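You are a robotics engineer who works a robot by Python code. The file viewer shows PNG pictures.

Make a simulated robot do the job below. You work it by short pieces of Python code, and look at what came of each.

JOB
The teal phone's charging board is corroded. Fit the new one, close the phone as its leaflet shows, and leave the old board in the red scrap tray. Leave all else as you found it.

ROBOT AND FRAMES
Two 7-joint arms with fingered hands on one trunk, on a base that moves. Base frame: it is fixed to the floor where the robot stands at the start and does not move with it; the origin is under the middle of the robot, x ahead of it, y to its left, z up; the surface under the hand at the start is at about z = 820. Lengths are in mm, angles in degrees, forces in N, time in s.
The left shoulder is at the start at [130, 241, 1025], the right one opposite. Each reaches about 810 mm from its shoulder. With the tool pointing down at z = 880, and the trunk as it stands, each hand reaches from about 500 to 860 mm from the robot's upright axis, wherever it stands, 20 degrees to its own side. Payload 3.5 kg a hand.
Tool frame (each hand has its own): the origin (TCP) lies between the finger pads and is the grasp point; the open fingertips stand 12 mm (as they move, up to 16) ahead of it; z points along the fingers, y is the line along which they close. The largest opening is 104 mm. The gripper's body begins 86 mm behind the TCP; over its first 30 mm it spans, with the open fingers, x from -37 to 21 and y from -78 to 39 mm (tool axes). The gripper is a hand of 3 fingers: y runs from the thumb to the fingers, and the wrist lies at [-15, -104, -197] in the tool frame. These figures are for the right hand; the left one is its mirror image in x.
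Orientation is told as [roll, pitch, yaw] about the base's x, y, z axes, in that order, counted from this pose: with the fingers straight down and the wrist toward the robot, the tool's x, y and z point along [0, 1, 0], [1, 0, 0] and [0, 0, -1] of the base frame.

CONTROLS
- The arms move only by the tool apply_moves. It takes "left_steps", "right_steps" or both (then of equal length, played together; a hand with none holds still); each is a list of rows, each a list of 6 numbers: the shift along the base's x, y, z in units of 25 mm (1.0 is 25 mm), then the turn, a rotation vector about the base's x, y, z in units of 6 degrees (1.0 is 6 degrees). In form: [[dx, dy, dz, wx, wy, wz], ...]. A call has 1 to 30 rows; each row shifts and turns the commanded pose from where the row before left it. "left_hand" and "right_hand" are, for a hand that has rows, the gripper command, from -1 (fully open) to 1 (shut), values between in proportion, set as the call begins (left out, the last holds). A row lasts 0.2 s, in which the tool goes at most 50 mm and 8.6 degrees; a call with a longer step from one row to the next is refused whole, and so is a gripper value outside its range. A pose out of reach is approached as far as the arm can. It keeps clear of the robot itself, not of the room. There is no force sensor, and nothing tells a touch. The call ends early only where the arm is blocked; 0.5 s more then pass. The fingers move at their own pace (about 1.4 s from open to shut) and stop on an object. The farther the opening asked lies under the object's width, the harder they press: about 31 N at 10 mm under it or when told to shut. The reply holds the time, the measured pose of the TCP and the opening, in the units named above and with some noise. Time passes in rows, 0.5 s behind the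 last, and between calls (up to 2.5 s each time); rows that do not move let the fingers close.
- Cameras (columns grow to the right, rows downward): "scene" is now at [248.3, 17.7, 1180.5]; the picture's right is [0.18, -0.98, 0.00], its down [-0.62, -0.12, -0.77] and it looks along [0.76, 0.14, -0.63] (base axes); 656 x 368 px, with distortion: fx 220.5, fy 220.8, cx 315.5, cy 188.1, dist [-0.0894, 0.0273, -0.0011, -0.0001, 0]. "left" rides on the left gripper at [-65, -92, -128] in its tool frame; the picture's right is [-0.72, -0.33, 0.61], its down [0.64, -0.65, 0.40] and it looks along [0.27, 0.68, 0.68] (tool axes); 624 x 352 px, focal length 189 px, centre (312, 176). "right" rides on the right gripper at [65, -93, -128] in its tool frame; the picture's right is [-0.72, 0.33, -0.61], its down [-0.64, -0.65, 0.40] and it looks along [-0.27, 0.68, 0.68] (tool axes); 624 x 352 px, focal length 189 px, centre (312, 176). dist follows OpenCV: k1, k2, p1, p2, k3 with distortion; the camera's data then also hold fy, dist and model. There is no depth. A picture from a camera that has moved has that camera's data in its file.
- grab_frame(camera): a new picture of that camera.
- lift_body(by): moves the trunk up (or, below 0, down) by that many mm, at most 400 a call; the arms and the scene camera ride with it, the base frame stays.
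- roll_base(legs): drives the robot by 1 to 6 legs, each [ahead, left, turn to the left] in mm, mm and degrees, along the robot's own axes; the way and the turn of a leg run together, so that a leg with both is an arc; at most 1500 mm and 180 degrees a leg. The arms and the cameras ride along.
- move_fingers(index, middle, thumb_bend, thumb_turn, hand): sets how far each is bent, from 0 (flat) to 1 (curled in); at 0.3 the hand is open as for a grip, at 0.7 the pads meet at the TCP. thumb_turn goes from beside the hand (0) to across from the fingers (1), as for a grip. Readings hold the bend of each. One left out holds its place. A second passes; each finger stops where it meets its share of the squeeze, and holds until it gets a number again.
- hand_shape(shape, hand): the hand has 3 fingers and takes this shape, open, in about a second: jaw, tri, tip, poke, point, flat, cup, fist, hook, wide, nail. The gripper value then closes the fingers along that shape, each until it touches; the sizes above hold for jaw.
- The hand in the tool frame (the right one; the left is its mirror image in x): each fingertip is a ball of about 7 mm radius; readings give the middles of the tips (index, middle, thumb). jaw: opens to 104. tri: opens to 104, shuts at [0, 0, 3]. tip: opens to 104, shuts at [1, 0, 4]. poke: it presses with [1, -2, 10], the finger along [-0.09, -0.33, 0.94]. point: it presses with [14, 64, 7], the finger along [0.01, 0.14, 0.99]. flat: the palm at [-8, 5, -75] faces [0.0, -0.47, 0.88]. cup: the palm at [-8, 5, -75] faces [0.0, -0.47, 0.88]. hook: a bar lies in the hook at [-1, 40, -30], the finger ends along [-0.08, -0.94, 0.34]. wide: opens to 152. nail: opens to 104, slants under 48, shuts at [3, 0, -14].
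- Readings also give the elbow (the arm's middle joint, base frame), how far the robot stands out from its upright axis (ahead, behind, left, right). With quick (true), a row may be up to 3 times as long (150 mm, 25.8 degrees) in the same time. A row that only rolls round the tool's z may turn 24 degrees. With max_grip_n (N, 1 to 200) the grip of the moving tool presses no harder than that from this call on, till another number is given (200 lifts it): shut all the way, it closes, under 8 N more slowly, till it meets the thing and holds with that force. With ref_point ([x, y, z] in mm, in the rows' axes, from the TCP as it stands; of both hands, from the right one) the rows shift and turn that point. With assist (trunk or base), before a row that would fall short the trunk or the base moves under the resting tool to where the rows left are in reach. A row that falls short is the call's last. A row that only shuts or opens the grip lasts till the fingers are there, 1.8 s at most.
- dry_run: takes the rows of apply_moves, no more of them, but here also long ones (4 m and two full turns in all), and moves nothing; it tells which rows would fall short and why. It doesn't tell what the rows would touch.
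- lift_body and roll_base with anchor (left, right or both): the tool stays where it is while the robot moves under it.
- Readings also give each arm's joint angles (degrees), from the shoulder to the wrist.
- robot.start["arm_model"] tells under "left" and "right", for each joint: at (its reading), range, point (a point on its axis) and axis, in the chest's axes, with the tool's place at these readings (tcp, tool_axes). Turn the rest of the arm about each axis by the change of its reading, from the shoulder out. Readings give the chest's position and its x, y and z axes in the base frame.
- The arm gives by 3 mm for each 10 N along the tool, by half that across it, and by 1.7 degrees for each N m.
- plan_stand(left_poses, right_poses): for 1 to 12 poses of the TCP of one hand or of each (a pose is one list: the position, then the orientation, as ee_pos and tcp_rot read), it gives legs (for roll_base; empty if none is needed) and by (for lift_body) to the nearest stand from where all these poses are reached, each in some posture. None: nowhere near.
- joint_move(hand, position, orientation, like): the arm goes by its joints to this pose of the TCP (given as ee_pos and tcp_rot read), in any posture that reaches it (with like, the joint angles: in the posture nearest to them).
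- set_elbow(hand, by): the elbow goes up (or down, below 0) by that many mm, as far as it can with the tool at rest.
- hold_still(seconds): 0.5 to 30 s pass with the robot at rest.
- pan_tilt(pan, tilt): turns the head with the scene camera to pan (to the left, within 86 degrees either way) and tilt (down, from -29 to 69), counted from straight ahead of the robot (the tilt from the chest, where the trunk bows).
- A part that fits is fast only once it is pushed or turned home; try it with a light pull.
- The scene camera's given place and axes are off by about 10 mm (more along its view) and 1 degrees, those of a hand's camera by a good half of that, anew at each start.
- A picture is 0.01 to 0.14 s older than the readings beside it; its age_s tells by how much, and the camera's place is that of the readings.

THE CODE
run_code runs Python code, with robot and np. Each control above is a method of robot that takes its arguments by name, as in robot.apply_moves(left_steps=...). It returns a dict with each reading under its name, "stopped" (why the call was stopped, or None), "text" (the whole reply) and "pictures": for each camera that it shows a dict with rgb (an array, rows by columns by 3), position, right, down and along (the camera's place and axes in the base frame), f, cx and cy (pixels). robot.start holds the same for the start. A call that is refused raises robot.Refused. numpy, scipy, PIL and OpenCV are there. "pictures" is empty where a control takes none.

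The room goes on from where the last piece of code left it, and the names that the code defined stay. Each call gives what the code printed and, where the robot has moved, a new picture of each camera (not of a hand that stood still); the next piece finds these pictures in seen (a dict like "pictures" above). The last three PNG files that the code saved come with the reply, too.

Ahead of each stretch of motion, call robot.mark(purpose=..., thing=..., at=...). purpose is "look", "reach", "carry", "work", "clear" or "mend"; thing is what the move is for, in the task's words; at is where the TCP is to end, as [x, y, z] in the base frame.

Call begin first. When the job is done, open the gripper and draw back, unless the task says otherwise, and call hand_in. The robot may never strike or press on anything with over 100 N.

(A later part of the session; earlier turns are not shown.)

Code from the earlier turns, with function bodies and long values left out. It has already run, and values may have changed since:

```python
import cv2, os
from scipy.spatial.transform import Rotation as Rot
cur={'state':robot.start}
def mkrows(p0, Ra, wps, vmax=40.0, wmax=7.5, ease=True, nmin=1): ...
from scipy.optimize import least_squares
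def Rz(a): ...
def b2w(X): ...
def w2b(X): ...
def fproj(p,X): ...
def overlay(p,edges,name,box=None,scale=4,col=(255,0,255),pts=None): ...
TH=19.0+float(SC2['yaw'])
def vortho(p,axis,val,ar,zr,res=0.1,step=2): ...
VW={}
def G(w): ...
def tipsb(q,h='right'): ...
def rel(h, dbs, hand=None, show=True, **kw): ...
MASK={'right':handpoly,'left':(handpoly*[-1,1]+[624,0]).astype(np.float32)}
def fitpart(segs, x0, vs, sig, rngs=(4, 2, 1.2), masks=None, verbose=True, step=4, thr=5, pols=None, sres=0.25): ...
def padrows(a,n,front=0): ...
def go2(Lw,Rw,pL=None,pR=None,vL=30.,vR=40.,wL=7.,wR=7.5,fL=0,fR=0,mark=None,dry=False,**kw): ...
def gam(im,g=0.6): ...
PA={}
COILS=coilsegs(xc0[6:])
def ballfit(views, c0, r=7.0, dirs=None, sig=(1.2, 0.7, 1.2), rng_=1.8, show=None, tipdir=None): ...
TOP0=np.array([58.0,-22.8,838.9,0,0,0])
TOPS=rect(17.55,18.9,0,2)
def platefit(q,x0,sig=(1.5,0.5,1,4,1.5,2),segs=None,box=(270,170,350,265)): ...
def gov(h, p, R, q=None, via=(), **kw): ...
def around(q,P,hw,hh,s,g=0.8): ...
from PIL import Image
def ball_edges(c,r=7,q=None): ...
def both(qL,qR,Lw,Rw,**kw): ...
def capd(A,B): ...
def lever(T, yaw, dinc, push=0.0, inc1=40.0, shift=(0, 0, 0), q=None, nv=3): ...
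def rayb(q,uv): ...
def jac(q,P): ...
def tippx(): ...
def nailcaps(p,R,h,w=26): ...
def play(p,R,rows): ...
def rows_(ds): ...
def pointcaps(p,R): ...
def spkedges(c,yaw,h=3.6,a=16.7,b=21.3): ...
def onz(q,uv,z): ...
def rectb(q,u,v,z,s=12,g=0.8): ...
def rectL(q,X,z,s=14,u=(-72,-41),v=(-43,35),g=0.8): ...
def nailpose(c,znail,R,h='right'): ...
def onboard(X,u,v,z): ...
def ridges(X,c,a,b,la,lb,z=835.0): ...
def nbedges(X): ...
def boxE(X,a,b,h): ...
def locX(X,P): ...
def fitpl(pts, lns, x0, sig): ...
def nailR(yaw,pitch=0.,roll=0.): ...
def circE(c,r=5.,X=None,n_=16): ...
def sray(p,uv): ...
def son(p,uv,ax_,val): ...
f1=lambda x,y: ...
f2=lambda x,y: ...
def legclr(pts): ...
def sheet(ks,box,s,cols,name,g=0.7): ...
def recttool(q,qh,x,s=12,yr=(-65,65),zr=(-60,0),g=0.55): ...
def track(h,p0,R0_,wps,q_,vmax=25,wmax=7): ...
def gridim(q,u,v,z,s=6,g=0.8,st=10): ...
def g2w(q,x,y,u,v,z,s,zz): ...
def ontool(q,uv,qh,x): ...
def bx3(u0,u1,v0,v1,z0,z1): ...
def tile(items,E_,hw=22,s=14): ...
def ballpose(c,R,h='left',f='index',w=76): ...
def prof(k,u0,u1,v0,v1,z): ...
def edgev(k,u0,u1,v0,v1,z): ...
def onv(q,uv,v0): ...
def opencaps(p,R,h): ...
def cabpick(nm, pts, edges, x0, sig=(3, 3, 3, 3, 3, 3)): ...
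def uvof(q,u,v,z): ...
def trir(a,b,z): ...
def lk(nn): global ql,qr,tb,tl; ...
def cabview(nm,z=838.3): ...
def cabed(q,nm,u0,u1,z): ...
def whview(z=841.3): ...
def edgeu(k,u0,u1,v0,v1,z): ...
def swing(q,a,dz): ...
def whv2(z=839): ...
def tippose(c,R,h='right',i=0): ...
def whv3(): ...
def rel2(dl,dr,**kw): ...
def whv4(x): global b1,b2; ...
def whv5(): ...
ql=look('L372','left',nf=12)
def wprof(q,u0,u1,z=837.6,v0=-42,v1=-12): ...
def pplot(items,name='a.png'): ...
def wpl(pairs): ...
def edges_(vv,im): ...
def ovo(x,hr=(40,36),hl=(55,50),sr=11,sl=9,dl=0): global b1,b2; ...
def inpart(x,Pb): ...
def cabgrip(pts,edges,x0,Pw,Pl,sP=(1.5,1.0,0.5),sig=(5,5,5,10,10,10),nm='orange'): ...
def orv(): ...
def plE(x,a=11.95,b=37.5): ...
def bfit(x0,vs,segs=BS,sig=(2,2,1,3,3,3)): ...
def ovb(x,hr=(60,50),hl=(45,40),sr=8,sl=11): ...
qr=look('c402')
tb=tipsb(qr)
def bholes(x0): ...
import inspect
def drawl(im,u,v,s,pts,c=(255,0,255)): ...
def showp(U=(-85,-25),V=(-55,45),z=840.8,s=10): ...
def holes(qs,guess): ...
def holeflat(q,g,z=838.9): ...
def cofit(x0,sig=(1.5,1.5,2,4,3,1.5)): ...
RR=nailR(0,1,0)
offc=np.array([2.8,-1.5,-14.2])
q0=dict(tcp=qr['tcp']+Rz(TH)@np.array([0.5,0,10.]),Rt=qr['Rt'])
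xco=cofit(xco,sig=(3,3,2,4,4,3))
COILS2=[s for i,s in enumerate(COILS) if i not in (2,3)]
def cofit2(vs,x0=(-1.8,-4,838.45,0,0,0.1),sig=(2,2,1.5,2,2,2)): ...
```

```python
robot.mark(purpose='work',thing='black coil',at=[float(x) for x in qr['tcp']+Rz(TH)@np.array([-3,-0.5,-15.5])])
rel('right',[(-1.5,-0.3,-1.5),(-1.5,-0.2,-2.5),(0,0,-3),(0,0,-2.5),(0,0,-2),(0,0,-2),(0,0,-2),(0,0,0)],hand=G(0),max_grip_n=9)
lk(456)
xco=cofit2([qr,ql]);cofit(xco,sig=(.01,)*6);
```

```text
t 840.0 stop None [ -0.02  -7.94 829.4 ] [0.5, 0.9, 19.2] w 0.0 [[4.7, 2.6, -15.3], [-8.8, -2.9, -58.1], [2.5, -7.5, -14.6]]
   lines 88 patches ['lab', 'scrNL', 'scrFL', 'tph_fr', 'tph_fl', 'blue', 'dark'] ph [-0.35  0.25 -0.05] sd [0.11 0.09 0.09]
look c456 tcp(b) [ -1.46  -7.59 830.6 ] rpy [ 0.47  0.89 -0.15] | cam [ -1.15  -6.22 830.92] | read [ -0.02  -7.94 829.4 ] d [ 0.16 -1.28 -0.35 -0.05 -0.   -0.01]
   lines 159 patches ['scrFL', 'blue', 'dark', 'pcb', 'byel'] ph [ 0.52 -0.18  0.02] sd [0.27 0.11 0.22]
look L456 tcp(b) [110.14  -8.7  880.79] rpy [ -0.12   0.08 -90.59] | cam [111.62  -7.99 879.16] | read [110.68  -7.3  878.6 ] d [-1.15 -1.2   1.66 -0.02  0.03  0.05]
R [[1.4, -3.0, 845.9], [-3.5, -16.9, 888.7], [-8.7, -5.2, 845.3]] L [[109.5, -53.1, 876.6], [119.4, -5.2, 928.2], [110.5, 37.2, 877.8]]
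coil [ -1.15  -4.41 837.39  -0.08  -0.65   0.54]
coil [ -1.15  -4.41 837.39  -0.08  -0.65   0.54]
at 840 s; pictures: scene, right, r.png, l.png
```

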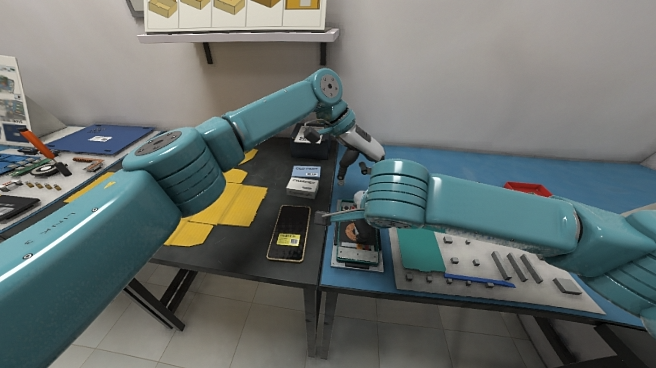

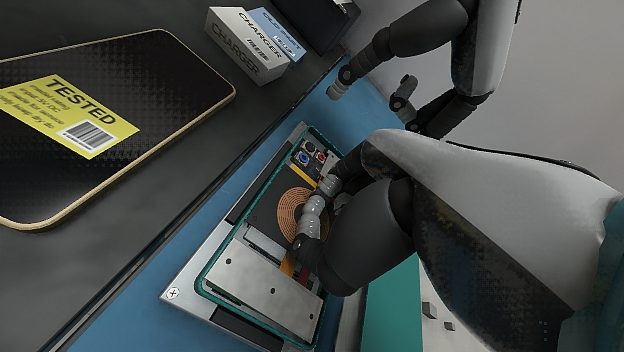

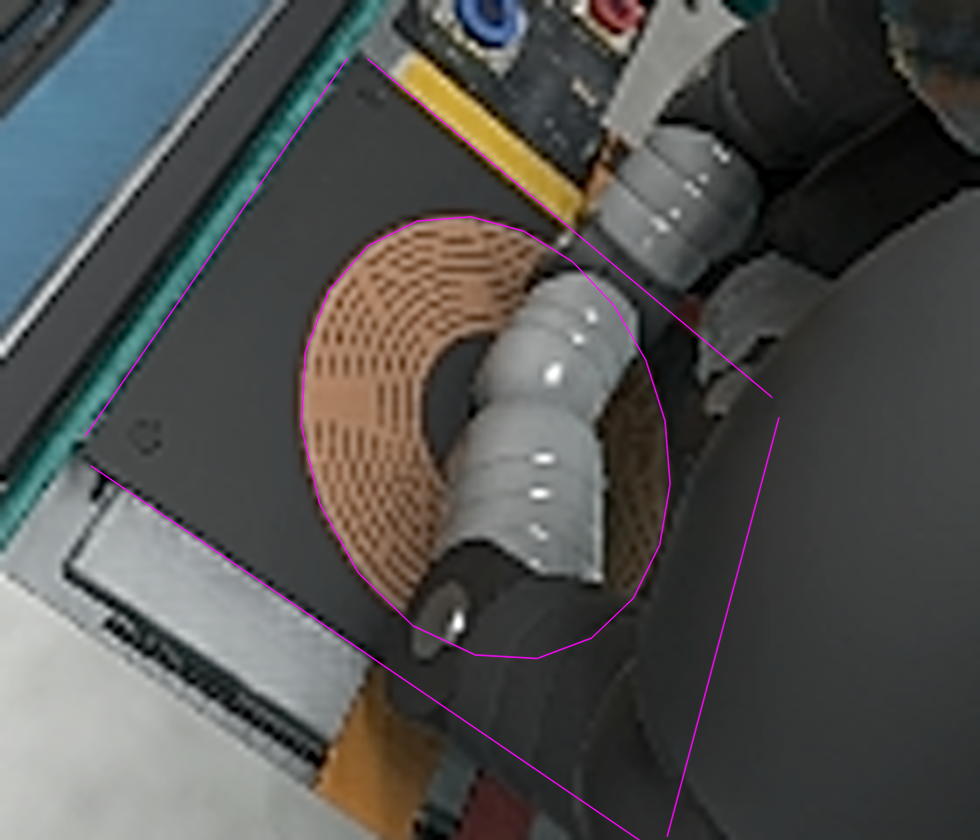

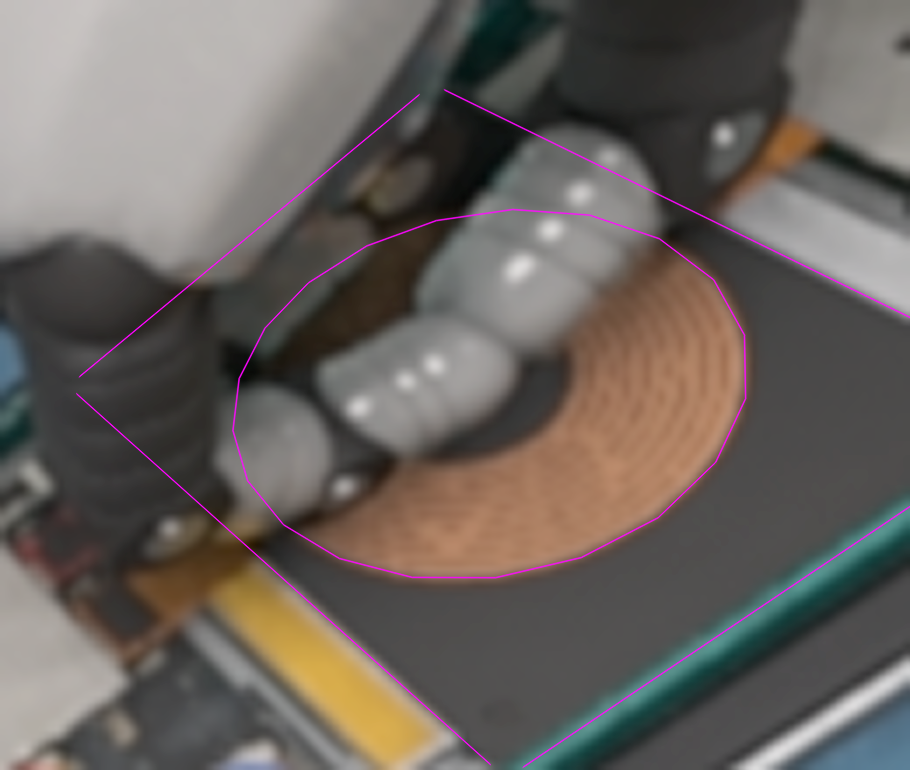

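```python
ims=[gridim(VW[k],(25,100),(-52,42),838.2,s=8,g=0.7) for k in ('L447','c441')]
Image.fromarray(np.hstack(ims)).save('r.png')
ims=[gridim(VW[k],(25,100),(-52,42),838.9,s=8,g=0.7) for k in ('c47','c54')]
Image.fromarray(np.hstack(ims)).save('l.png')
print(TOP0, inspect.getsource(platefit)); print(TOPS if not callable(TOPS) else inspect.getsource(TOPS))
```

```text
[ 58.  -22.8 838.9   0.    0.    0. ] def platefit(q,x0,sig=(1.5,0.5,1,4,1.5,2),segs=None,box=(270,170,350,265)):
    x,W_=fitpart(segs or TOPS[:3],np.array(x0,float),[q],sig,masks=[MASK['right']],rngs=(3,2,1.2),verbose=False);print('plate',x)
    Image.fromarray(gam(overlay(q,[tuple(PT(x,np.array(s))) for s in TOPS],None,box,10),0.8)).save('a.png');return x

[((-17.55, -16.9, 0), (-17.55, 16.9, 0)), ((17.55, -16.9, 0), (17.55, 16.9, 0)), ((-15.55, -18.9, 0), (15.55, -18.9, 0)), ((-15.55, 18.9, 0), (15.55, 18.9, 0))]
at 840 s; pictures: r.png, l.png
```

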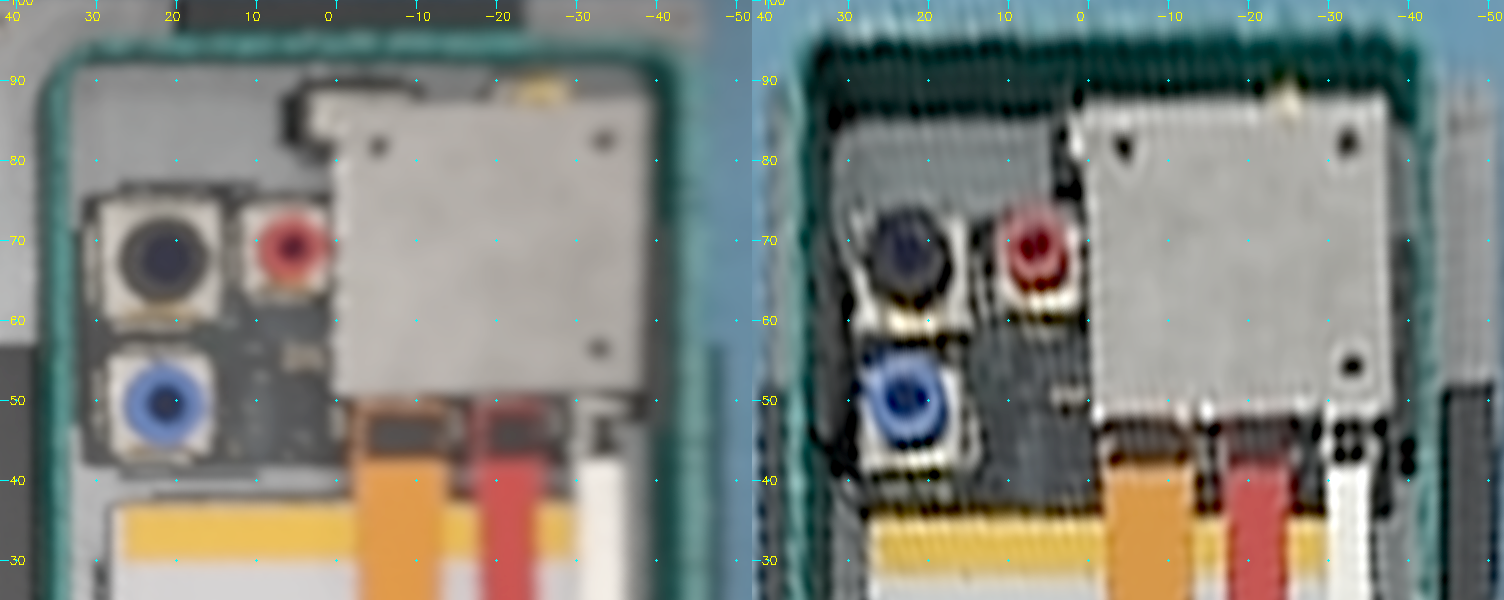

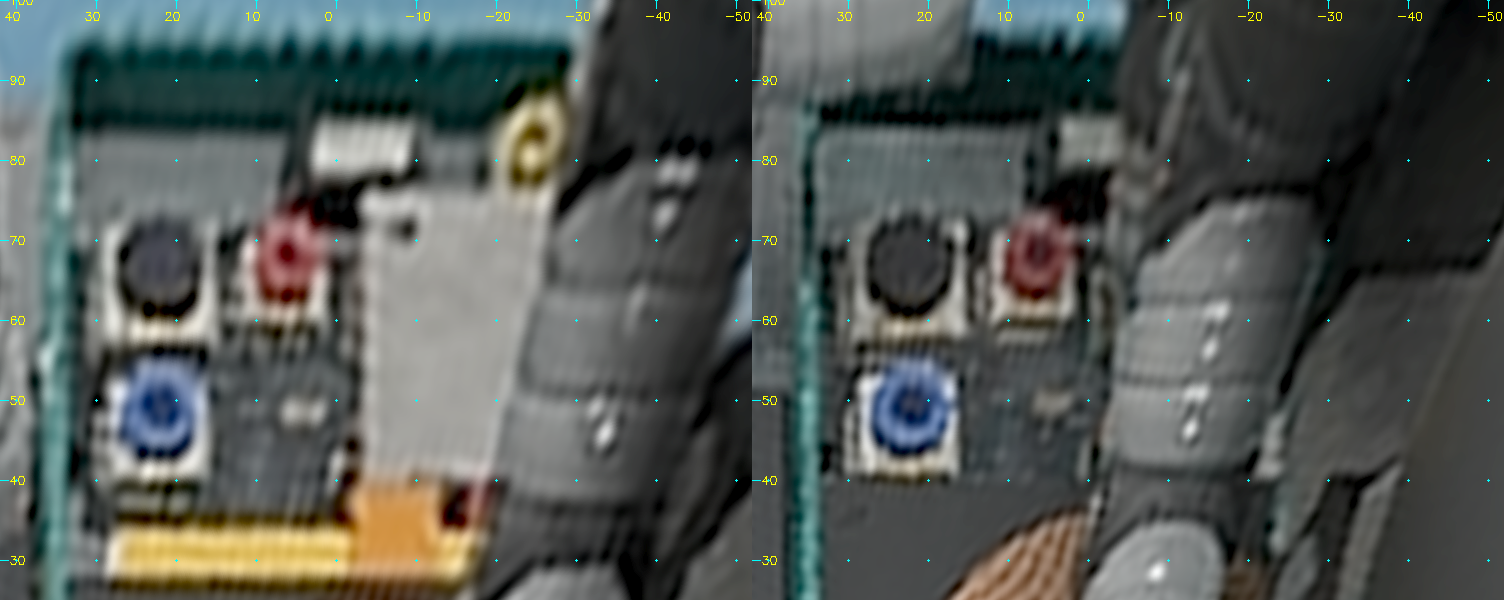

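```python
def holepx(q,P,r=3):
    p=fproj(q,b2w(np.array(P,float))[None])[0];im=np.asarray(q['rgb'],np.float32).mean(2)
    x0,y0=int(round(p[0])),int(round(p[1]))
    if not(6<x0<im.shape[1]-7 and 6<y0<im.shape[0]-7): return None
    w=cv2.GaussianBlur(im[y0-r-1:y0+r+2,x0-r-1:x0+r+2],(3,3),0.7)[1:-1,1:-1];j,i=np.unravel_index(w.argmin(),w.shape);x0+=i-r;y0+=j-r
    w=im[y0-2:y0+3,x0-2:x0+3];bg=np.median(im[y0-3:y0+4,x0-3:x0+4])
    if bg<80 or (bg-w.min())/bg<0.15: return None
    d=np.clip(bg-w-0.25*(bg-w.min()),0,None);yy,xx=np.mgrid[-2:3,-2:3]
    return np.array([x0+(d*xx).sum()/d.sum(),y0+(d*yy).sum()/d.sum()])
def holetri(qs,g,r=2):
    ob=[(q,holepx(q,g,r)) for q in qs];ob=[o for o in ob if o[1] is not None]
    if len(ob)<2: print('few');return None
    s=least_squares(lambda P:np.concatenate([fproj(q,b2w(P)[None])[0]-u for q,u in ob]),np.array(g,float),loss='soft_l1',f_scale=0.3);print('hole',s.x.round(2),len(ob),'res',np.abs(s.fun).max().round(2));return s.x
vs=[VW[k] for k in ('L444','L445','L446','L447','c442','c443','c444','c445','c446','c447')]
for g in [(82,-5,838.1),(82.3,-33,838.1),(56,-32.8,838.1)]: holetri(vs,g)
ims=[gridim(VW[k],(35,100),(-52,15),838.0,s=9,g=0.6) for k in ('c444','c447')]
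Image.fromarray(np.hstack(ims)).save('r.png')
# best earlier views of the far end
c=b2w(np.array([70,-20,838.]));cand=[]
for k,q in VW.items():
    try:
        if k[0]!='c': continue
        P=fproj(q,b2w(np.array([[45,0,838],[45,-40,838],[88,0,838],[88,-40,838.]])));d=np.linalg.norm(q['position']-c)
        if (P[:,0]>5).all() and (P[:,0]<615).all() and (P[:,1]>5).all() and (P[:,1]<345).all() and not any(MASK['right'][int(p[1]),int(p[0])] for p in P): cand.append((k,int(abs(cv2.contourArea(P[[0,1,3,2]].astype(np.float32))))))
    except Exception as e: pass
cand.sort(key=lambda x:-x[1]);print(cand[:40])
```

```text
hole [ 78.5    3.89 856.05] 4 res 0.12
hole [ 82.2  -33.31 838.32] 8 res 0.47
hole [ 55.67 -33.13 836.76] 10 res 1.04
[]
at 840 s; pictures: r.png
```

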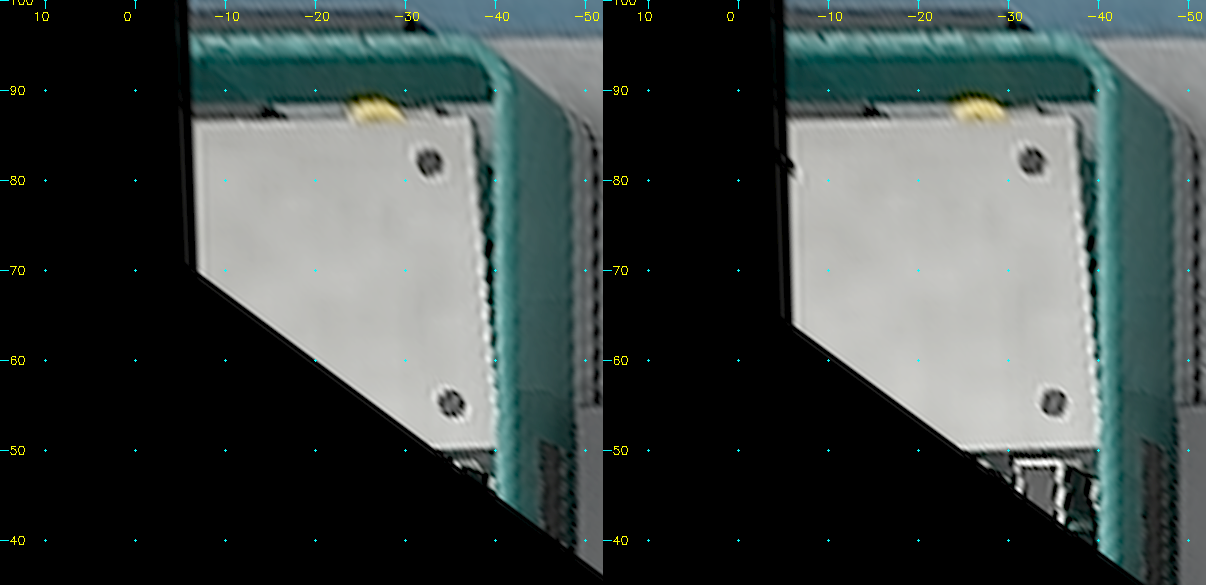

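```python
print([(k,PA[k]['c'].round(1).tolist()) for k in PA if k in ('blue','red','dark','pcb','bmod')])
# side-on pictures of the right fingers
for k in ('L452','L455'):
    q=VW[k];print(k,w2b(q['position']).round(0))
c=b2w(np.array([60,10,838.]));cand=[]
for k,q in VW.items():
    try:
        P=fproj(q,b2w(np.array([[45,28,838],[45,-5,838],[88,28,838],[88,-5,838.]])));h='right' if k[0]=='c' else 'left'
        if ((c-q['position'])@q['along']>0) and (P[:,0]>5).all() and (P[:,0]<615).all() and (P[:,1]>5).all() and (P[:,1]<345).all():
            mk=sum(bool(MASK[h][int(p[1]),int(p[0])]) for p in P)
            cand.append((k,int(abs(cv2.contourArea(P[[0,1,3,2]].astype(np.float32)))),mk,w2b(q['position']).round(0).tolist()))
    except Exception as e: pass
cand.sort(key=lambda x:-x[1]);print([x for x in cand if x[0][0]=='c'][:25]);print([x for x in cand if x[0][0]!='c'][:8])
```

```text
[('blue', [47.7, 22.0, 837.3]), ('red', [67.0, 5.9, 837.1]), ('dark', [65.5, 22.1, 837.4]), ('pcb', [47.7, 6.3, 834.8]), ('bmod', [-6.6, 13.2, 836.8])]
L452 [  51.   81. 1006.]
L455 [  51.   81. 1005.]
[]
[]
at 840 s; pictures: none, as the robot has not moved
```

```python
print(type(MASK['right']))
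c=b2w(np.array([60,10,838.]));cand=[]
for k,q in VW.items():
    if 'along' not in q: continue
    P=fproj(q,b2w(np.array([[45,28,838],[45,-5,838],[88,28,838],[88,-5,838.]])))
    if ((c-q['position'])@q['along']>0) and (P[:,0]>5).all() and (P[:,0]<615).all() and (P[:,1]>5).all() and (P[:,1]<345).all():
        cand.append((k,int(abs(cv2.contourArea(np.ascontiguousarray(P[[0,1,3,2]],np.float32)))),P.mean(0).round().tolist(),w2b(q['position']).round(0).tolist()))
cand.sort(key=lambda x:-x[1]);print([x for x in cand if x[0][0]=='c'][:30]);print([x for x in cand if x[0][0]!='c'][:6])
```

```text
<class 'numpy.ndarray'>
[('c234', 4512, [114.0, 71.0], [-46.0, -41.0, 952.0]), ('c235', 4442, [115.0, 72.0], [-46.0, -41.0, 953.0]), ('c233', 4285, [117.0, 79.0], [-43.0, -42.0, 962.0]), ('c74', 1974, [276.0, 190.0], [-20.0, 38.0, 955.0]), ('c80', 1953, [282.0, 193.0], [-15.0, 42.0, 960.0]), ('c86', 1940, [274.0, 192.0], [-21.0, 37.0, 957.0]), ('c75', 1935, [278.0, 190.0], [-21.0, 38.0, 955.0]), ('c76', 1935, [278.0, 190.0], [-21.0, 38.0, 955.0]), ('c88', 1933, [273.0, 192.0], [-22.0, 36.0, 957.0]), ('c90', 1932, [273.0, 192.0], [-22.0, 36.0, 958.0]), ('c89', 1931, [273.0, 192.0], [-22.0, 36.0, 958.0]), ('c85', 1928, [274.0, 191.0], [-22.0, 37.0, 956.0]), ('c79', 1918, [282.0, 193.0], [-18.0, 42.0, 958.0]), ('c275', 1898, [308.0, 242.0], [-7.0, 80.0, 958.0]), ('c274', 1893, [308.0, 242.0], [-7.0, 80.0, 958.0]), ('c83', 1891, [275.0, 192.0], [-17.0, 38.0, 965.0]), ('c84', 1887, [275.0, 192.0], [-17.0, 38.0, 965.0]), ('c141', 1882, [220.0, 36.0], [-72.0, -59.0, 971.0]), ('c78', 1878, [279.0, 195.0], [-15.0, 42.0, 966.0]), ('c73', 1860, [271.0, 198.0], [-18.0, 39.0, 968.0]), ('c91', 1822, [274.0, 203.0], [-7.0, -11.0, 983.0]), ('c273', 1814, [300.0, 245.0], [-6.0, 80.0, 969.0]), ('c81',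 1813, [286.0, 188.0], [-21.0, 43.0, 959.0]), ('c82', 1799, [286.0, 187.0], [-21.0, 43.0, 959.0]), ('c87', 1789, [267.0, 199.0], [-22.0, 38.0, 970.0]), ('c92', 1785, [276.0, 200.0], [-10.0, -11.0, 982.0]), ('c93', 1780, [271.0, 201.0], [-23.0, -8.0, 971.0]), ('c94', 1751, [271.0, 200.0], [-24.0, -8.0, 971.0]), ('c94b', 1751, [271.0, 200.0], [-24.0, -8.0, 971.0]), ('c276', 1723, [293.0, 247.0], [-7.0, 79.0, 978.0])]
[('L207', 3823, [472.0, 268.0], [-14.0, 84.0, 964.0]), ('L205', 3673, [440.0, 286.0], [-8.0, 78.0, 966.0]), ('L203', 3435, [472.0, 274.0], [-28.0, 87.0, 960.0]), ('L204', 3099, [465.0, 278.0], [-34.0, 90.0, 958.0]), ('L206', 2619, [468.0, 278.0], [-49.0, 97.0, 947.0]), ('L324', 2539, [409.0, 225.0], [56.0, 60.0, 1002.0])]
at 840 s; pictures: none, as the robot has not moved
```

```python
ims=[gridim(VW[k],(36,98),(-46,36),838.0,s=9,g=0.7) for k in ('c234','c74')]
Image.fromarray(np.hstack(ims)).save('r.png')
ims=[gridim(VW[k],(36,98),(-46,36),838.0,s=9,g=0.7) for k in ('L324','c275')]
Image.fromarray(np.hstack(ims)).save('l.png')
a=vortho(VW['L455'],'v',-3,(-55,60),(838,895),0.12);b=vortho(VW['L452'],'v',6,(-70,70),(838,895),0.12)
Image.fromarray(np.hstack([a,b])).save('s.png')
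```

```text
at 840 s; pictures: r.png, l.png
```

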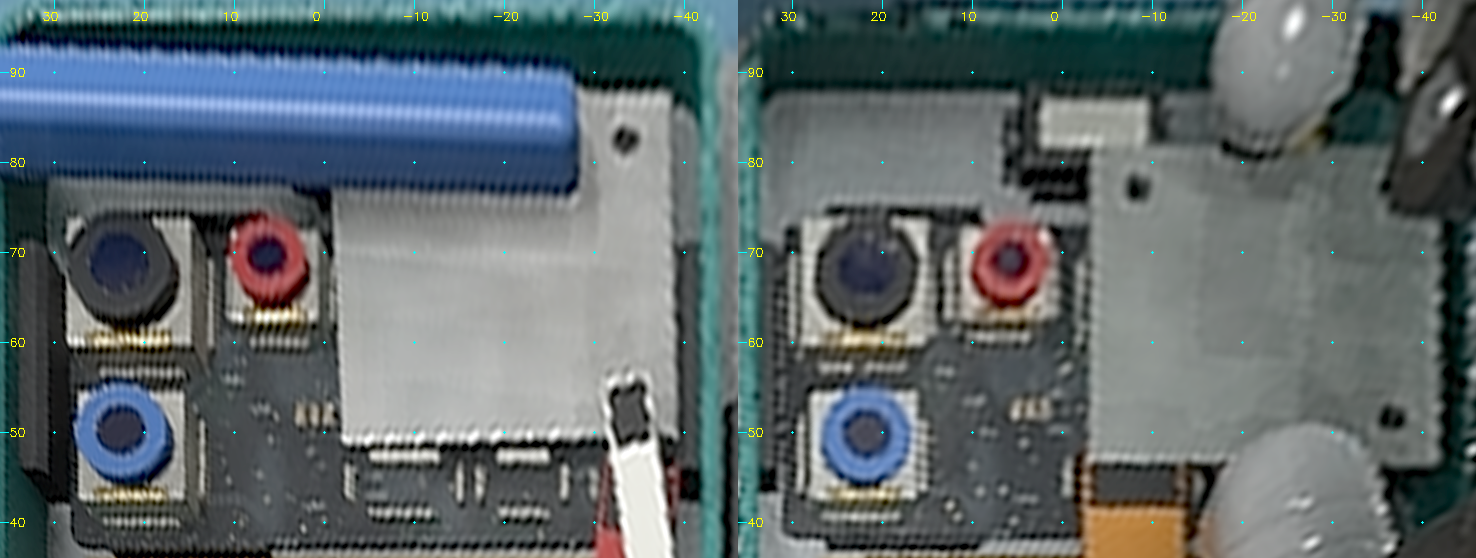

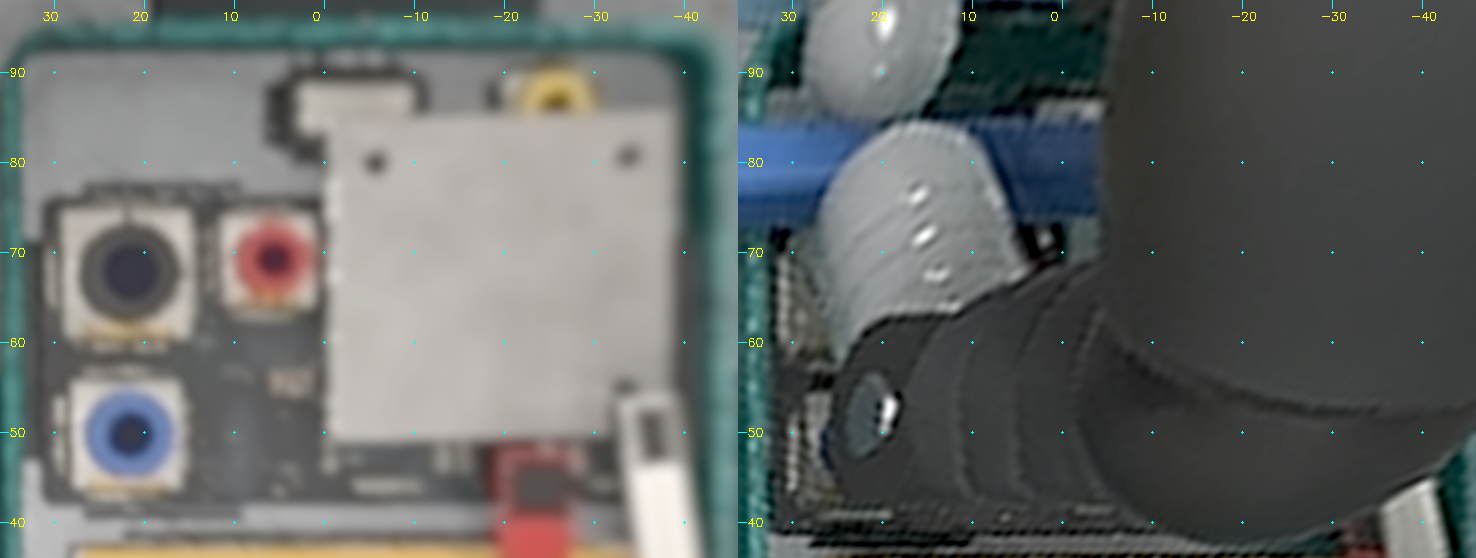

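```python
a=vortho(VW['L455'],'v',-3,(-55,60),(838,895),0.14);b=vortho(VW['L452'],'v',6,(-70,70),(838,895),0.14)
Image.fromarray(a).save('a.png');Image.fromarray(b).save('b.png')
```

```text
at 840 s; pictures: a.png, b.png
```

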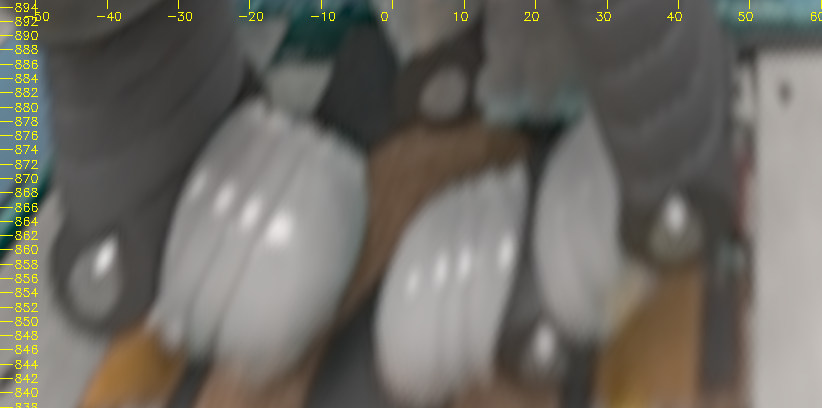

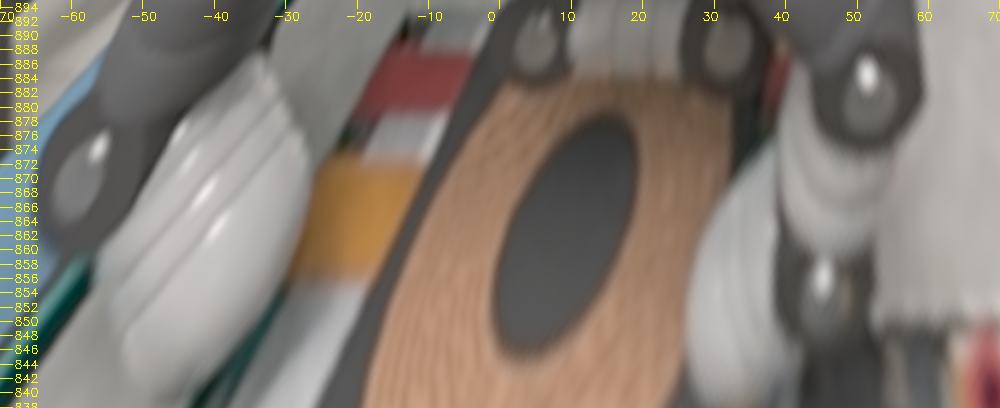

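```python
def Rlean(yaw,pitch,lu=0,lv=0):
    # nailR then lean the hand's top toward +u (lu) / +v (lv), degrees
    return Rz(TH)@Rot.from_rotvec(np.radians([-lv,lu,0])).as_matrix()@Rz(-TH)@nailR(yaw,pitch)
def lowest(C): return min(min(a[2],b[2])-r for a,b,r in C)
RLf=nailR(-90,-1);offT=np.array([-1.2,-30.3,-14.8])
pLf=b2w(np.array([56,6,843.3]))-RLf@offT;print(w2b(pLf))
A=nailcaps(pLf,RLf,'left',46)
res=[]
for yw in (60,75,90,105,120):
  for pt in (0,4,8):
    for lu in (10,20,30,40):
        R_=Rlean(yw,pt,lu);p_=ballpose((83,-15,846),R_,'right');B=opencaps(p_,R_,'right')
        res.append((capd(A,B),yw,pt,lu,round(float(w2b(B[5][0])[2]),0)))
for r in res:
    if r[0][0]>2: print(r)
```

```text
[ 57.2  -24.55 829.03]
((np.float64(3.0), 1, 5), 75, 0, 40, 862.0)
((np.float64(3.1), 1, 5), 75, 4, 30, 864.0)
((np.float64(3.8), 3, 0), 75, 4, 40, 867.0)
((np.float64(3.8), 3, 0), 75, 8, 30, 869.0)
((np.float64(3.8), 3, 0), 75, 8, 40, 871.0)
((np.float64(3.8), 3, 0), 90, 0, 30, 847.0)
((np.float64(3.8), 3, 0), 90, 0, 40, 847.0)
((np.float64(3.8), 3, 0), 90, 4, 30, 852.0)
((np.float64(3.8), 3, 0), 90, 4, 40, 852.0)
((np.float64(3.8), 3, 0), 90, 8, 30, 858.0)
((np.float64(3.8), 3, 0), 90, 8, 40, 857.0)
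((np.float64(3.7), 3, 0), 105, 0, 30, 835.0)
((np.float64(3.7), 3, 0), 105, 0, 40, 832.0)
((np.float64(3.7), 3, 0), 105, 4, 30, 841.0)
((np.float64(3.7), 3, 0), 105, 4, 40, 837.0)
((np.float64(3.7), 3, 0), 105, 8, 30, 846.0)
((np.float64(3.7), 3, 0), 105, 8, 40, 842.0)
((np.float64(3.7), 3, 0), 120, 0, 30, 824.0)
((np.float64(3.7), 3, 0), 120, 0, 40, 818.0)
((np.float64(3.7), 3, 0), 120, 4, 30, 830.0)
((np.float64(3.7), 3, 0), 120, 4, 40, 823.0)
((np.float64(3.7), 3, 0), 120, 8, 30, 836.0)
((np.float64(3.7), 3, 0), 120, 8, 40, 828.0)
at 840 s; pictures: none, as the robot has not moved
```

```python
def simrows(p,R,rows):
    out=[(p.copy(),R.copy())]
    for r in rows:
        p=p+np.array(r[:3])*25;R=Rot.from_rotvec(np.radians(np.array(r[3:])*6)).as_matrix()@R;out.append((p,R))
    return out
def nailcaps2(p,R,h,w):
    C=nailcaps(p,R,h,w);O=opencaps(p,R,h);C[3]=O[3];C[4]=O[4];return C
def pathclear(pL,pR,Lw,Rw,cL,cR,vL=30.,vR=40.,wL=7.,wR=7.5,fL=0,fR=0):
    a=mkrows(pL[0],pL[1],Lw,vL,wL);b=mkrows(pR[0],pR[1],Rw,vR,wR);n_=max(len(a)+fL,len(b)+fR);a=padrows(a,n_,fL);b=padrows(b,n_,fR)
    return [float(capd(cL(*l),cR(*r))[0]) for l,r in zip(simrows(*pL,a),simrows(*pR,b))]
RP=Rlean(90,4,30)
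pR0=(qr['tcp']+[0,0,12.],qr['Rt'])
Rw=[(b2w(np.array([5,-85,885.])),Rlean(40,2,3)),(ballpose((60,-75,882),Rlean(80,4,20),'right'),Rlean(80,4,20)),(ballpose((83,-35,866),RP,'right'),RP),(ballpose((83,-16,855),RP,'right'),RP)]
Lw=[(b2w(np.array([75,5,875.])),RLf),(b2w(np.array([55.3,12,866]))-RLf@offT,RLf),(b2w(np.array([55.3,9.5,853]))-RLf@offT,RLf)]
print(pathclear((ql['tcp'],ql['Rt']),pR0,Lw,Rw,lambda p,R:nailcaps2(p,R,'left',46),lambda p,R:opencaps(p,R,'right'),vL=12,vR=25,fL=3))
go2(Lw,Rw,pL=(ql['tcp'],ql['Rt']),pR=(qr['tcp']+[0,0,-4.],qr['Rt']),vL=12,vR=25,fL=3,dry=True)
```

```text
[30.8, 30.5, 27.7, 24.6, 18.0, 10.5, 5.7, -5.6, -16.0, -17.1, -19.0, -21.3, -20.8, -18.3, -4.4, 6.8, 10.6]
DRY: 16 right hand would fall short: row 14, 15 (row 14: the arm is stretched; short by 20.0 mm and 5.0 degrees; no clear posture reaches the last pose from here; it does with the base 100.0 mm ahead and 0.0 to the left; it does with the tool turned by [11.0, -28.0, 2.0] degrees about the base axes; with assist the robot looks for a place from which the rows are in reach)
left fingertips at the last pose, as now bent (base frame): [[725.0, 127.0, 834.0], [717.0, 177.0, 884.0], [695.0, 213.0, 833.0]]
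right fingertips at the last pose, as now bent (base frame): [[752.0, 148.0, 876.0], [784.0, 156.0, 907.0], [758.0, 139.0, 875.0]]
at 840 s; pictures: scene
```

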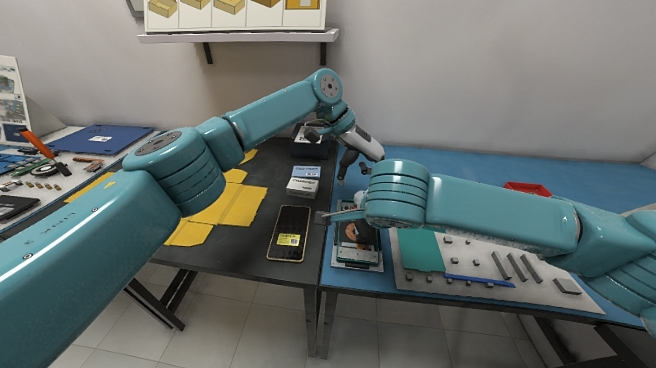

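```python
def reach(h,p,R,q):
    rows=mkrows(q['tcp'],q['Rt'],[(q['tcp']+[0,0,30.],q['Rt']),(p+[0,0,30.],R),(p,R)],40,8,ease=False)
    return 'every row is in reach' in robot.dry_run(**{h+'_steps':rows})['text']
LP={}
for ly in (-90,-102,-115):
    for ll in (0,-8):
        R_=Rlean(ly,-1,ll);p_=b2w(np.array([55.5,6,843.3]))-R_@offT;LP[(ly,ll)]=nailcaps2(p_,R_,'left',46)
for yw in (45,60,75,90):
  for lu in (0,8,16,24):
    for pt in (2,):
        R_=Rlean(yw,pt,lu);p_=ballpose((83,-17,846),R_,'right');B=opencaps(p_,R_,'right')
        cl={k:capd(A_,B) for k,A_ in LP.items()}
        if max(v[0] for v in cl.values())>0: print(yw,lu,pt,'thumb',w2b(B[5][0]).round(0),reach('right',p_,R_,qr),[(k,float(v[0]),v[1],v[2]) for k,v in cl.items() if v[0]>-2])
```

```text
60 16 2 thumb [ 41. -95. 862.] True [((-115, -8), 5.3, 8, 2)]
60 24 2 thumb [ 43. -95. 868.] True [((-102, -8), -0.5, 1, 5), ((-115, 0), 3.5, 8, 2), ((-115, -8), 12.7, 8, 2)]
75 8 2 thumb [  60. -104.  853.] True [((-115, -8), 0.5, 8, 2)]
75 16 2 thumb [  61. -104.  856.] True [((-90, -8), 1.5, 7, 7), ((-102, -8), 8.1, 7, 2), ((-115, 0), -1.6, 8, 2), ((-115, -8), 6.4, 8, 2)]
75 24 2 thumb [  63. -104.  859.] True [((-90, 0), 1.7, 7, 2), ((-90, -8), 4.9, 1, 5), ((-102, 0), 7.0, 7, 2), ((-102, -8), 15.7, 5, 1), ((-115, 0), 4.0, 8, 2), ((-115, -8), 11.2, 6, 1)]
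90 16 2 thumb [  84. -107.  850.] True [((-90, -8), 4.4, 7, 2), ((-102, 0), -1.7, 7, 2), ((-102, -8), 8.8, 6, 1), ((-115, 0), -1.6, 8, 2), ((-115, -8), 3.1, 6, 2)]
90 24 2 thumb [  84. -107.  850.] False [((-90, 0), 3.1, 7, 2), ((-90, -8), 13.3, 5, 1), ((-102, 0), 7.2, 8, 2), ((-102, -8), 12.7, 6, 1), ((-115, 0), 2.8, 6, 2), ((-115, -8), 6.9, 6, 2)]
at 840 s; pictures: scene
```

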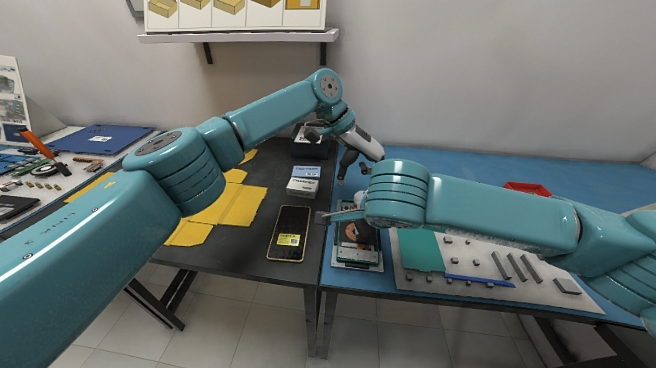

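```python
RLf=Rlean(-100,-4,-6);RP=Rlean(75,2,24);offT=np.array([-1.0,-30.8,-14.0])
R1=Rlean(45,2,4);R2=Rlean(72,2,20)
Rw=[(b2w(np.array([5,-115,885.])),R1),(ballpose((92,-85,878),R2,'right'),R2),(ballpose((88,-35,864),RP,'right'),RP),(ballpose((83.5,-17,853.5),RP,'right'),RP)]
Lw=[(b2w(np.array([88,12,878.])),Rlean(-92,0,0)),(b2w(np.array([56,16,868]))-RLf@offT,RLf),(b2w(np.array([55.5,9.5,852]))-RLf@offT,RLf)]
for fL,fR,vL,vR in ((1,0,14,24),(2,0,18,24),(0,0,11,24)):
    print(pathclear((ql['tcp'],ql['Rt']),pR0,Lw,Rw,lambda p,R:nailcaps2(p,R,'left',47),lambda p,R:opencaps(p,R,'right'),vL=vL,vR=vR,fL=fL))
go2(Lw,Rw,pL=(ql['tcp'],ql['Rt']),pR=(qr['tcp']+[0,0,-4.],qr['Rt']),vL=14,vR=24,fL=1,dry=True)
```

```text
[31.1, 32.0, 18.3, 3.1, -7.8, -13.6, -21.4, -11.7, -3.2, 2.8, 12.3, 22.9, 20.6, 19.8, 18.4, 16.6]
[31.1, 32.0, 25.8, 13.7, 0.9, -10.5, -19.5, -12.9, -3.2, 2.8, 12.3, 22.9, 20.6, 19.8, 18.4, 16.6]
[31.1, 26.2, 9.6, -1.6, -10.0, -13.5, -20.4, -14.0, -2.3, 3.7, 12.3, 22.9, 20.6, 19.8, 18.4, 16.6]
DRY: 15 every row is in reach
left fingertips at the last pose, as now bent (base frame): [[714.0, 123.0, 837.0], [710.0, 174.0, 886.0], [700.0, 212.0, 833.0]]
right fingertips at the last pose, as now bent (base frame): [[741.0, 145.0, 878.0], [770.0, 147.0, 913.0], [744.0, 135.0, 878.0]]
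at 840 s; pictures: scene
```

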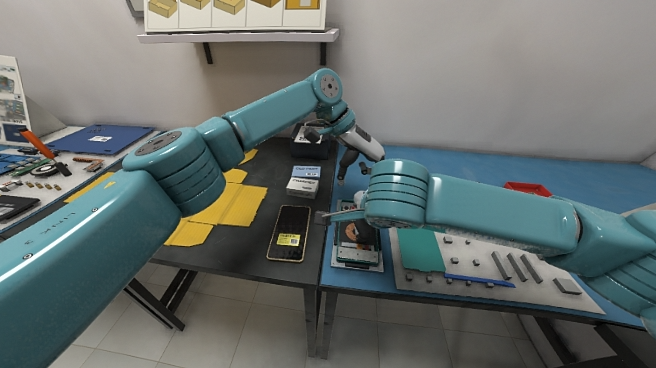

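```python
R1=Rlean(25,1,2);R2=Rlean(62,2,14)
Rw1=[(qr['tcp']+[0,0,16.],qr['Rt']),(b2w(np.array([5,-110,870.])),R1),(b2w(np.array([70,-150,885.])),R2)]
Lw1=[(b2w(np.array([95,15,880.])),Rlean(-92,0,0)),(b2w(np.array([56,18,868]))-RLf@offT,RLf)]
for fL,vL in ((3,14),(4,18),(5,20)):
    print(pathclear((ql['tcp'],ql['Rt']),(qr['tcp'],qr['Rt']),Lw1,Rw1,lambda p,R:nailcaps2(p,R,'left',60),lambda p,R:nailcaps2(p,R,'right',0),vL=vL,vR=24,fL=fL))
Rw2=[(ballpose((92,-60,875),RP,'right'),RP),(ballpose((86,-27,862),RP,'right'),RP),(ballpose((83.5,-17,853.5),RP,'right'),RP)]
Lw2=[(b2w(np.array([55.5,9.5,852]))-RLf@offT,RLf)]
print(pathclear(Lw1[-1],Rw1[-1],Lw2,Rw2,lambda p,R:nailcaps2(p,R,'left',47),lambda p,R:opencaps(p,R,'right'),vL=5,vR=14))
print([w2b(p).round(0) for p,R in Rw2])
```

```text
[57.8, 54.8, 51.1, 47.4, 38.2, 33.4, 35.0, 18.5, 12.1, 18.4, 30.0, 42.7, 47.3]
[57.8, 54.8, 51.1, 47.4, 42.1, 37.6, 37.7, 18.3, 11.0, 19.6, 32.6, 42.7, 47.3]
[57.8, 54.8, 51.1, 47.4, 42.1, 42.2, 39.7, 32.2, 18.0, 18.3, 29.2, 42.7, 47.3]
[43.3, 38.5, 30.6, 24.2, 21.0, 18.9, 19.5, 18.4, 17.2, 16.6]
[array([  84., -102.,  885.]), array([ 78., -69., 872.]), array([ 75., -59., 863.])]
at 840 s; pictures: none, as the robot has not moved
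```

```python
Rw1=[(p+[0,0,4.],R) for p,R in Rw1]
both(ql,qr,Lw1,Rw1,vL=20,vR=24,fL=5,left_hand=G(47),mark=('reach','small metal top plate','right'))
lk(457)
ims=[gridim(q,(25,100),(-52,42),838.0,s=8,g=0.7) for q in (qr,ql)]
Image.fromarray(np.hstack(ims)).save('r.png')
cofit2([qr,ql])
```

```text
t 842.9 stopped None
  left [703.7, 175.1, 853.9] [6.1, -3.0, -80.9] w 48.4 nail q [103.0, 15.1, -77.8, 70.4, 106.6, -66.4, -48.9]
  right [765.9, 54.1, 884.8] [12.3, 8.5, 82.8] w 0.0 nail q [103.2, 31.2, -68.2, 65.6, 102.1, -86.9, -26.2]
   lines 205 patches ['lab', 'lab2', 'scrNR', 'tph_nr'] ph [0.1 0.1 0. ] sd [0.18 0.15 0.14]
look c457 tcp(b) [  69.21 -147.43  884.92] rpy [12.26  8.68 63.44] | cam [  69.65 -148.01  884.16] | read [  71.21 -147.63  884.8 ] d [-0.7   0.32  0.7   0.05 -0.01 -0.07]
   lines 209 patches ['scrNL', 'blue', 'pcb', 'byel'] ph [0.52 0.05 0.01] sd [0.2  0.09 0.22]
look L457 tcp(b) [ 52.05 -14.32 857.07] rpy [   6.12   -3.   -100.16] | cam [ 51.98 -13.02 855.4 ] | read [ 52.38 -12.89 853.9 ] d [ 0.33 -1.45  1.73  0.04 -0.    0.11]
R [[70.5, -142.9, 899.1], [90.7, -151.0, 939.7], [67.5, -152.4, 900.7]] L [[44.7, -43.1, 872.5], [57.1, -8.9, 904.9], [54.6, 17.6, 869.2]]
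coil [ -1.44  -4.23 838.74  -0.6   -0.18   0.3 ]
at 843 s; pictures: scene, right, left, r.png
```

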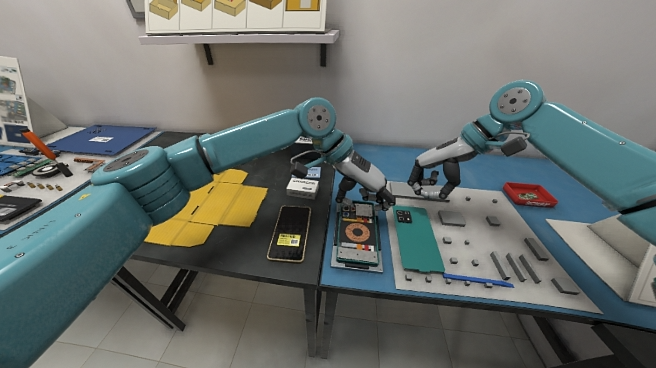

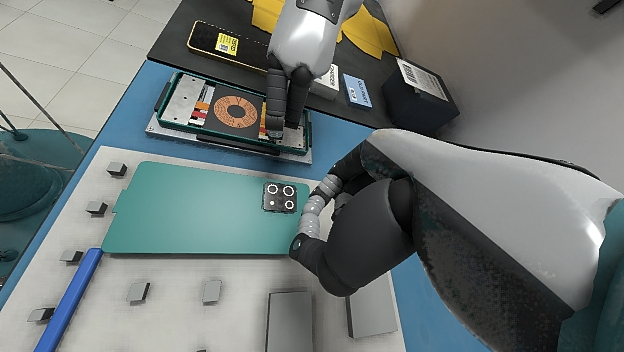

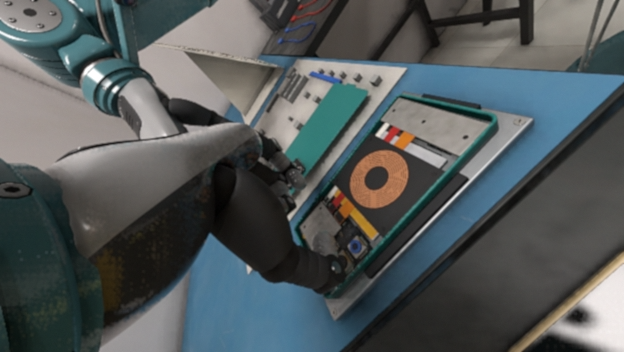

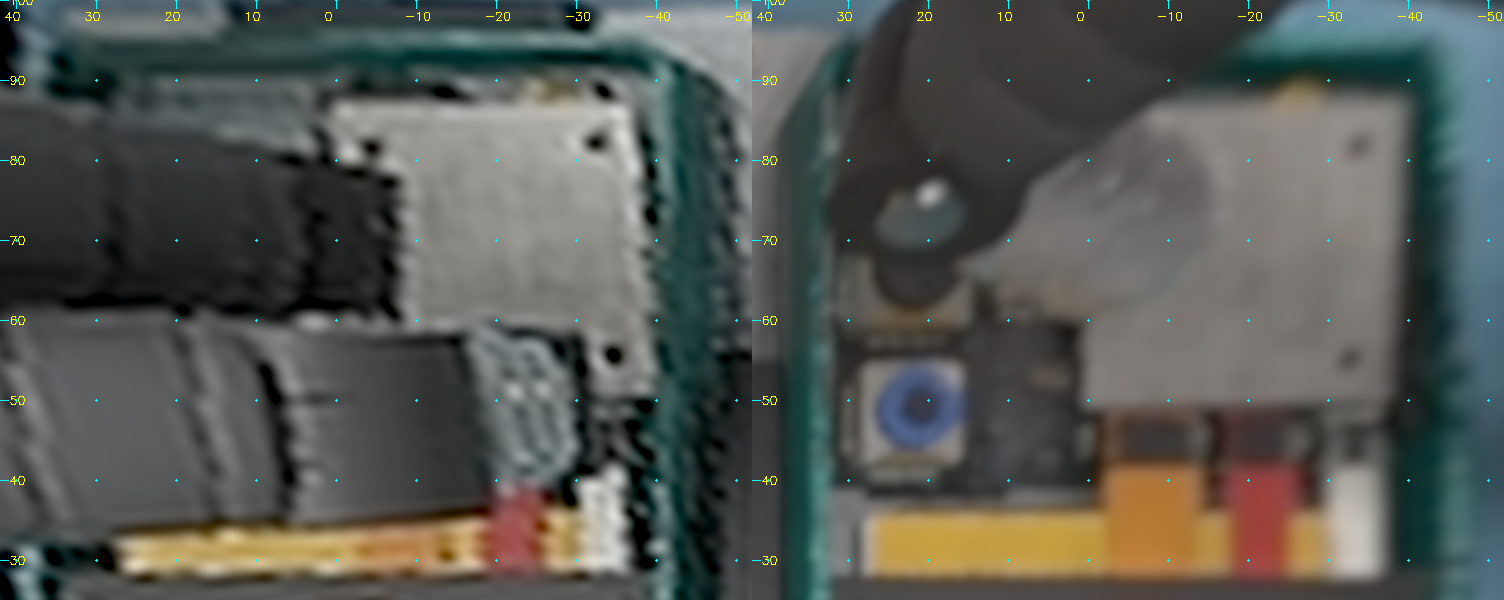

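```python
print(cur['state']['left_fingertips'])
offT=np.array(cur['state']['left_fingertips'][2])*0.5+np.array([-1.0,-31.3,-14.0])*0.5
Lw2=[(b2w(np.array([55.5,9.5,850]))-RLf@offT,RLf)]
both(ql,qr,Lw2,Rw2,vL=4,vR=14,right_hand=G(76),mark=('reach','small metal top plate','right'))
lk(458)
def tipfit(q,h,k,slant,others=(),c0=None):
    tb_=tipsb(q,h)[k] if c0 is None else c0;y=Rz(-TH)@q['Rt'][:,1];z=Rz(-TH)@q['Rt'][:,2];sg=-1 if k==0 else 1
    s_=np.radians(slant);ax=sg*y*np.cos(s_)+z*np.sin(s_);do=-sg*y*np.sin(s_)+z*np.cos(s_)
    sig=np.maximum(np.abs(Rz(-TH)@q['Rt'])@np.array([0.5,1.2,1.2]),0.5)
    c,n_=ballfit([q]+list(others),tb_,tipdir=(ax,do),sig=sig);return c
def showt(U=(30,100),V=(-50,35),z=838.2,s=9):
    Image.fromarray(np.hstack([gridim(q,U,V,z,s=s,g=0.7) for q in (qr,ql)])).save('r.png')
showt()
cT=tipfit(ql,'left',2,20);print('thumb',cT.round(1))
_,b2=around(ql,cT,45,35,1);Image.fromarray(gam(overlay(ql,ball_edges(cT,7,ql),None,b2,10),0.7)).save('l.png')
```

```text
[[-0.7, 30.4, -14.0], [9.1, -3.7, -47.4], [-1.6, -31.2, -14.0]]
t 844.9 stopped None
  left [706.9, 166.7, 833.5] [5.8, -2.9, -81.4] w 48.4 nail q [102.6, 13.7, -80.2, 69.1, 107.4, -64.2, -50.2]
  right [740.2, 138.2, 863.3] [23.3, 8.0, 96.4] w 78.2 nail q [105.9, 6.2, -70.0, 29.1, 107.8, -96.6, -44.2]
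   lines 161 patches ['lab', 'lab2', 'scrNR', 'tph_nr'] ph [0.1 0.1 0. ] sd [0.22 0.14 0.1 ]
look c458 tcp(b) [ 74.06 -59.12 863.61] rpy [23.28  8.05 77.1 ] | cam [ 75.1  -59.29 865.29] | read [ 74.67 -59.76 863.3 ] d [-0.99 -0.12 -1.66 -0.02 -0.    0.05]
   lines 202 patches ['scrNL', 'scrFL', 'blue', 'byel'] ph [ 0.09 -0.17  0.02] sd [0.17 0.07 0.16]
look L458 tcp(b) [ 52.25 -22.91 836.95] rpy [   5.77   -2.84 -100.64] | cam [ 52.65 -21.3  835.85] | read [ 52.63 -21.88 833.5 ] d [ 0.12 -1.62  1.06 -0.02 -0.01  0.  ]
R [[82.7, -15.6, 853.5], [101.5, -61.9, 904.0], [62.1, -102.7, 867.8]] L [[44.7, -51.7, 852.3], [57.6, -17.7, 884.8], [55.2, 8.9, 849.2]]
thumb [ 55.    8.6 849.2]
at 845 s; pictures: scene, right, left, r.png, l.png
```

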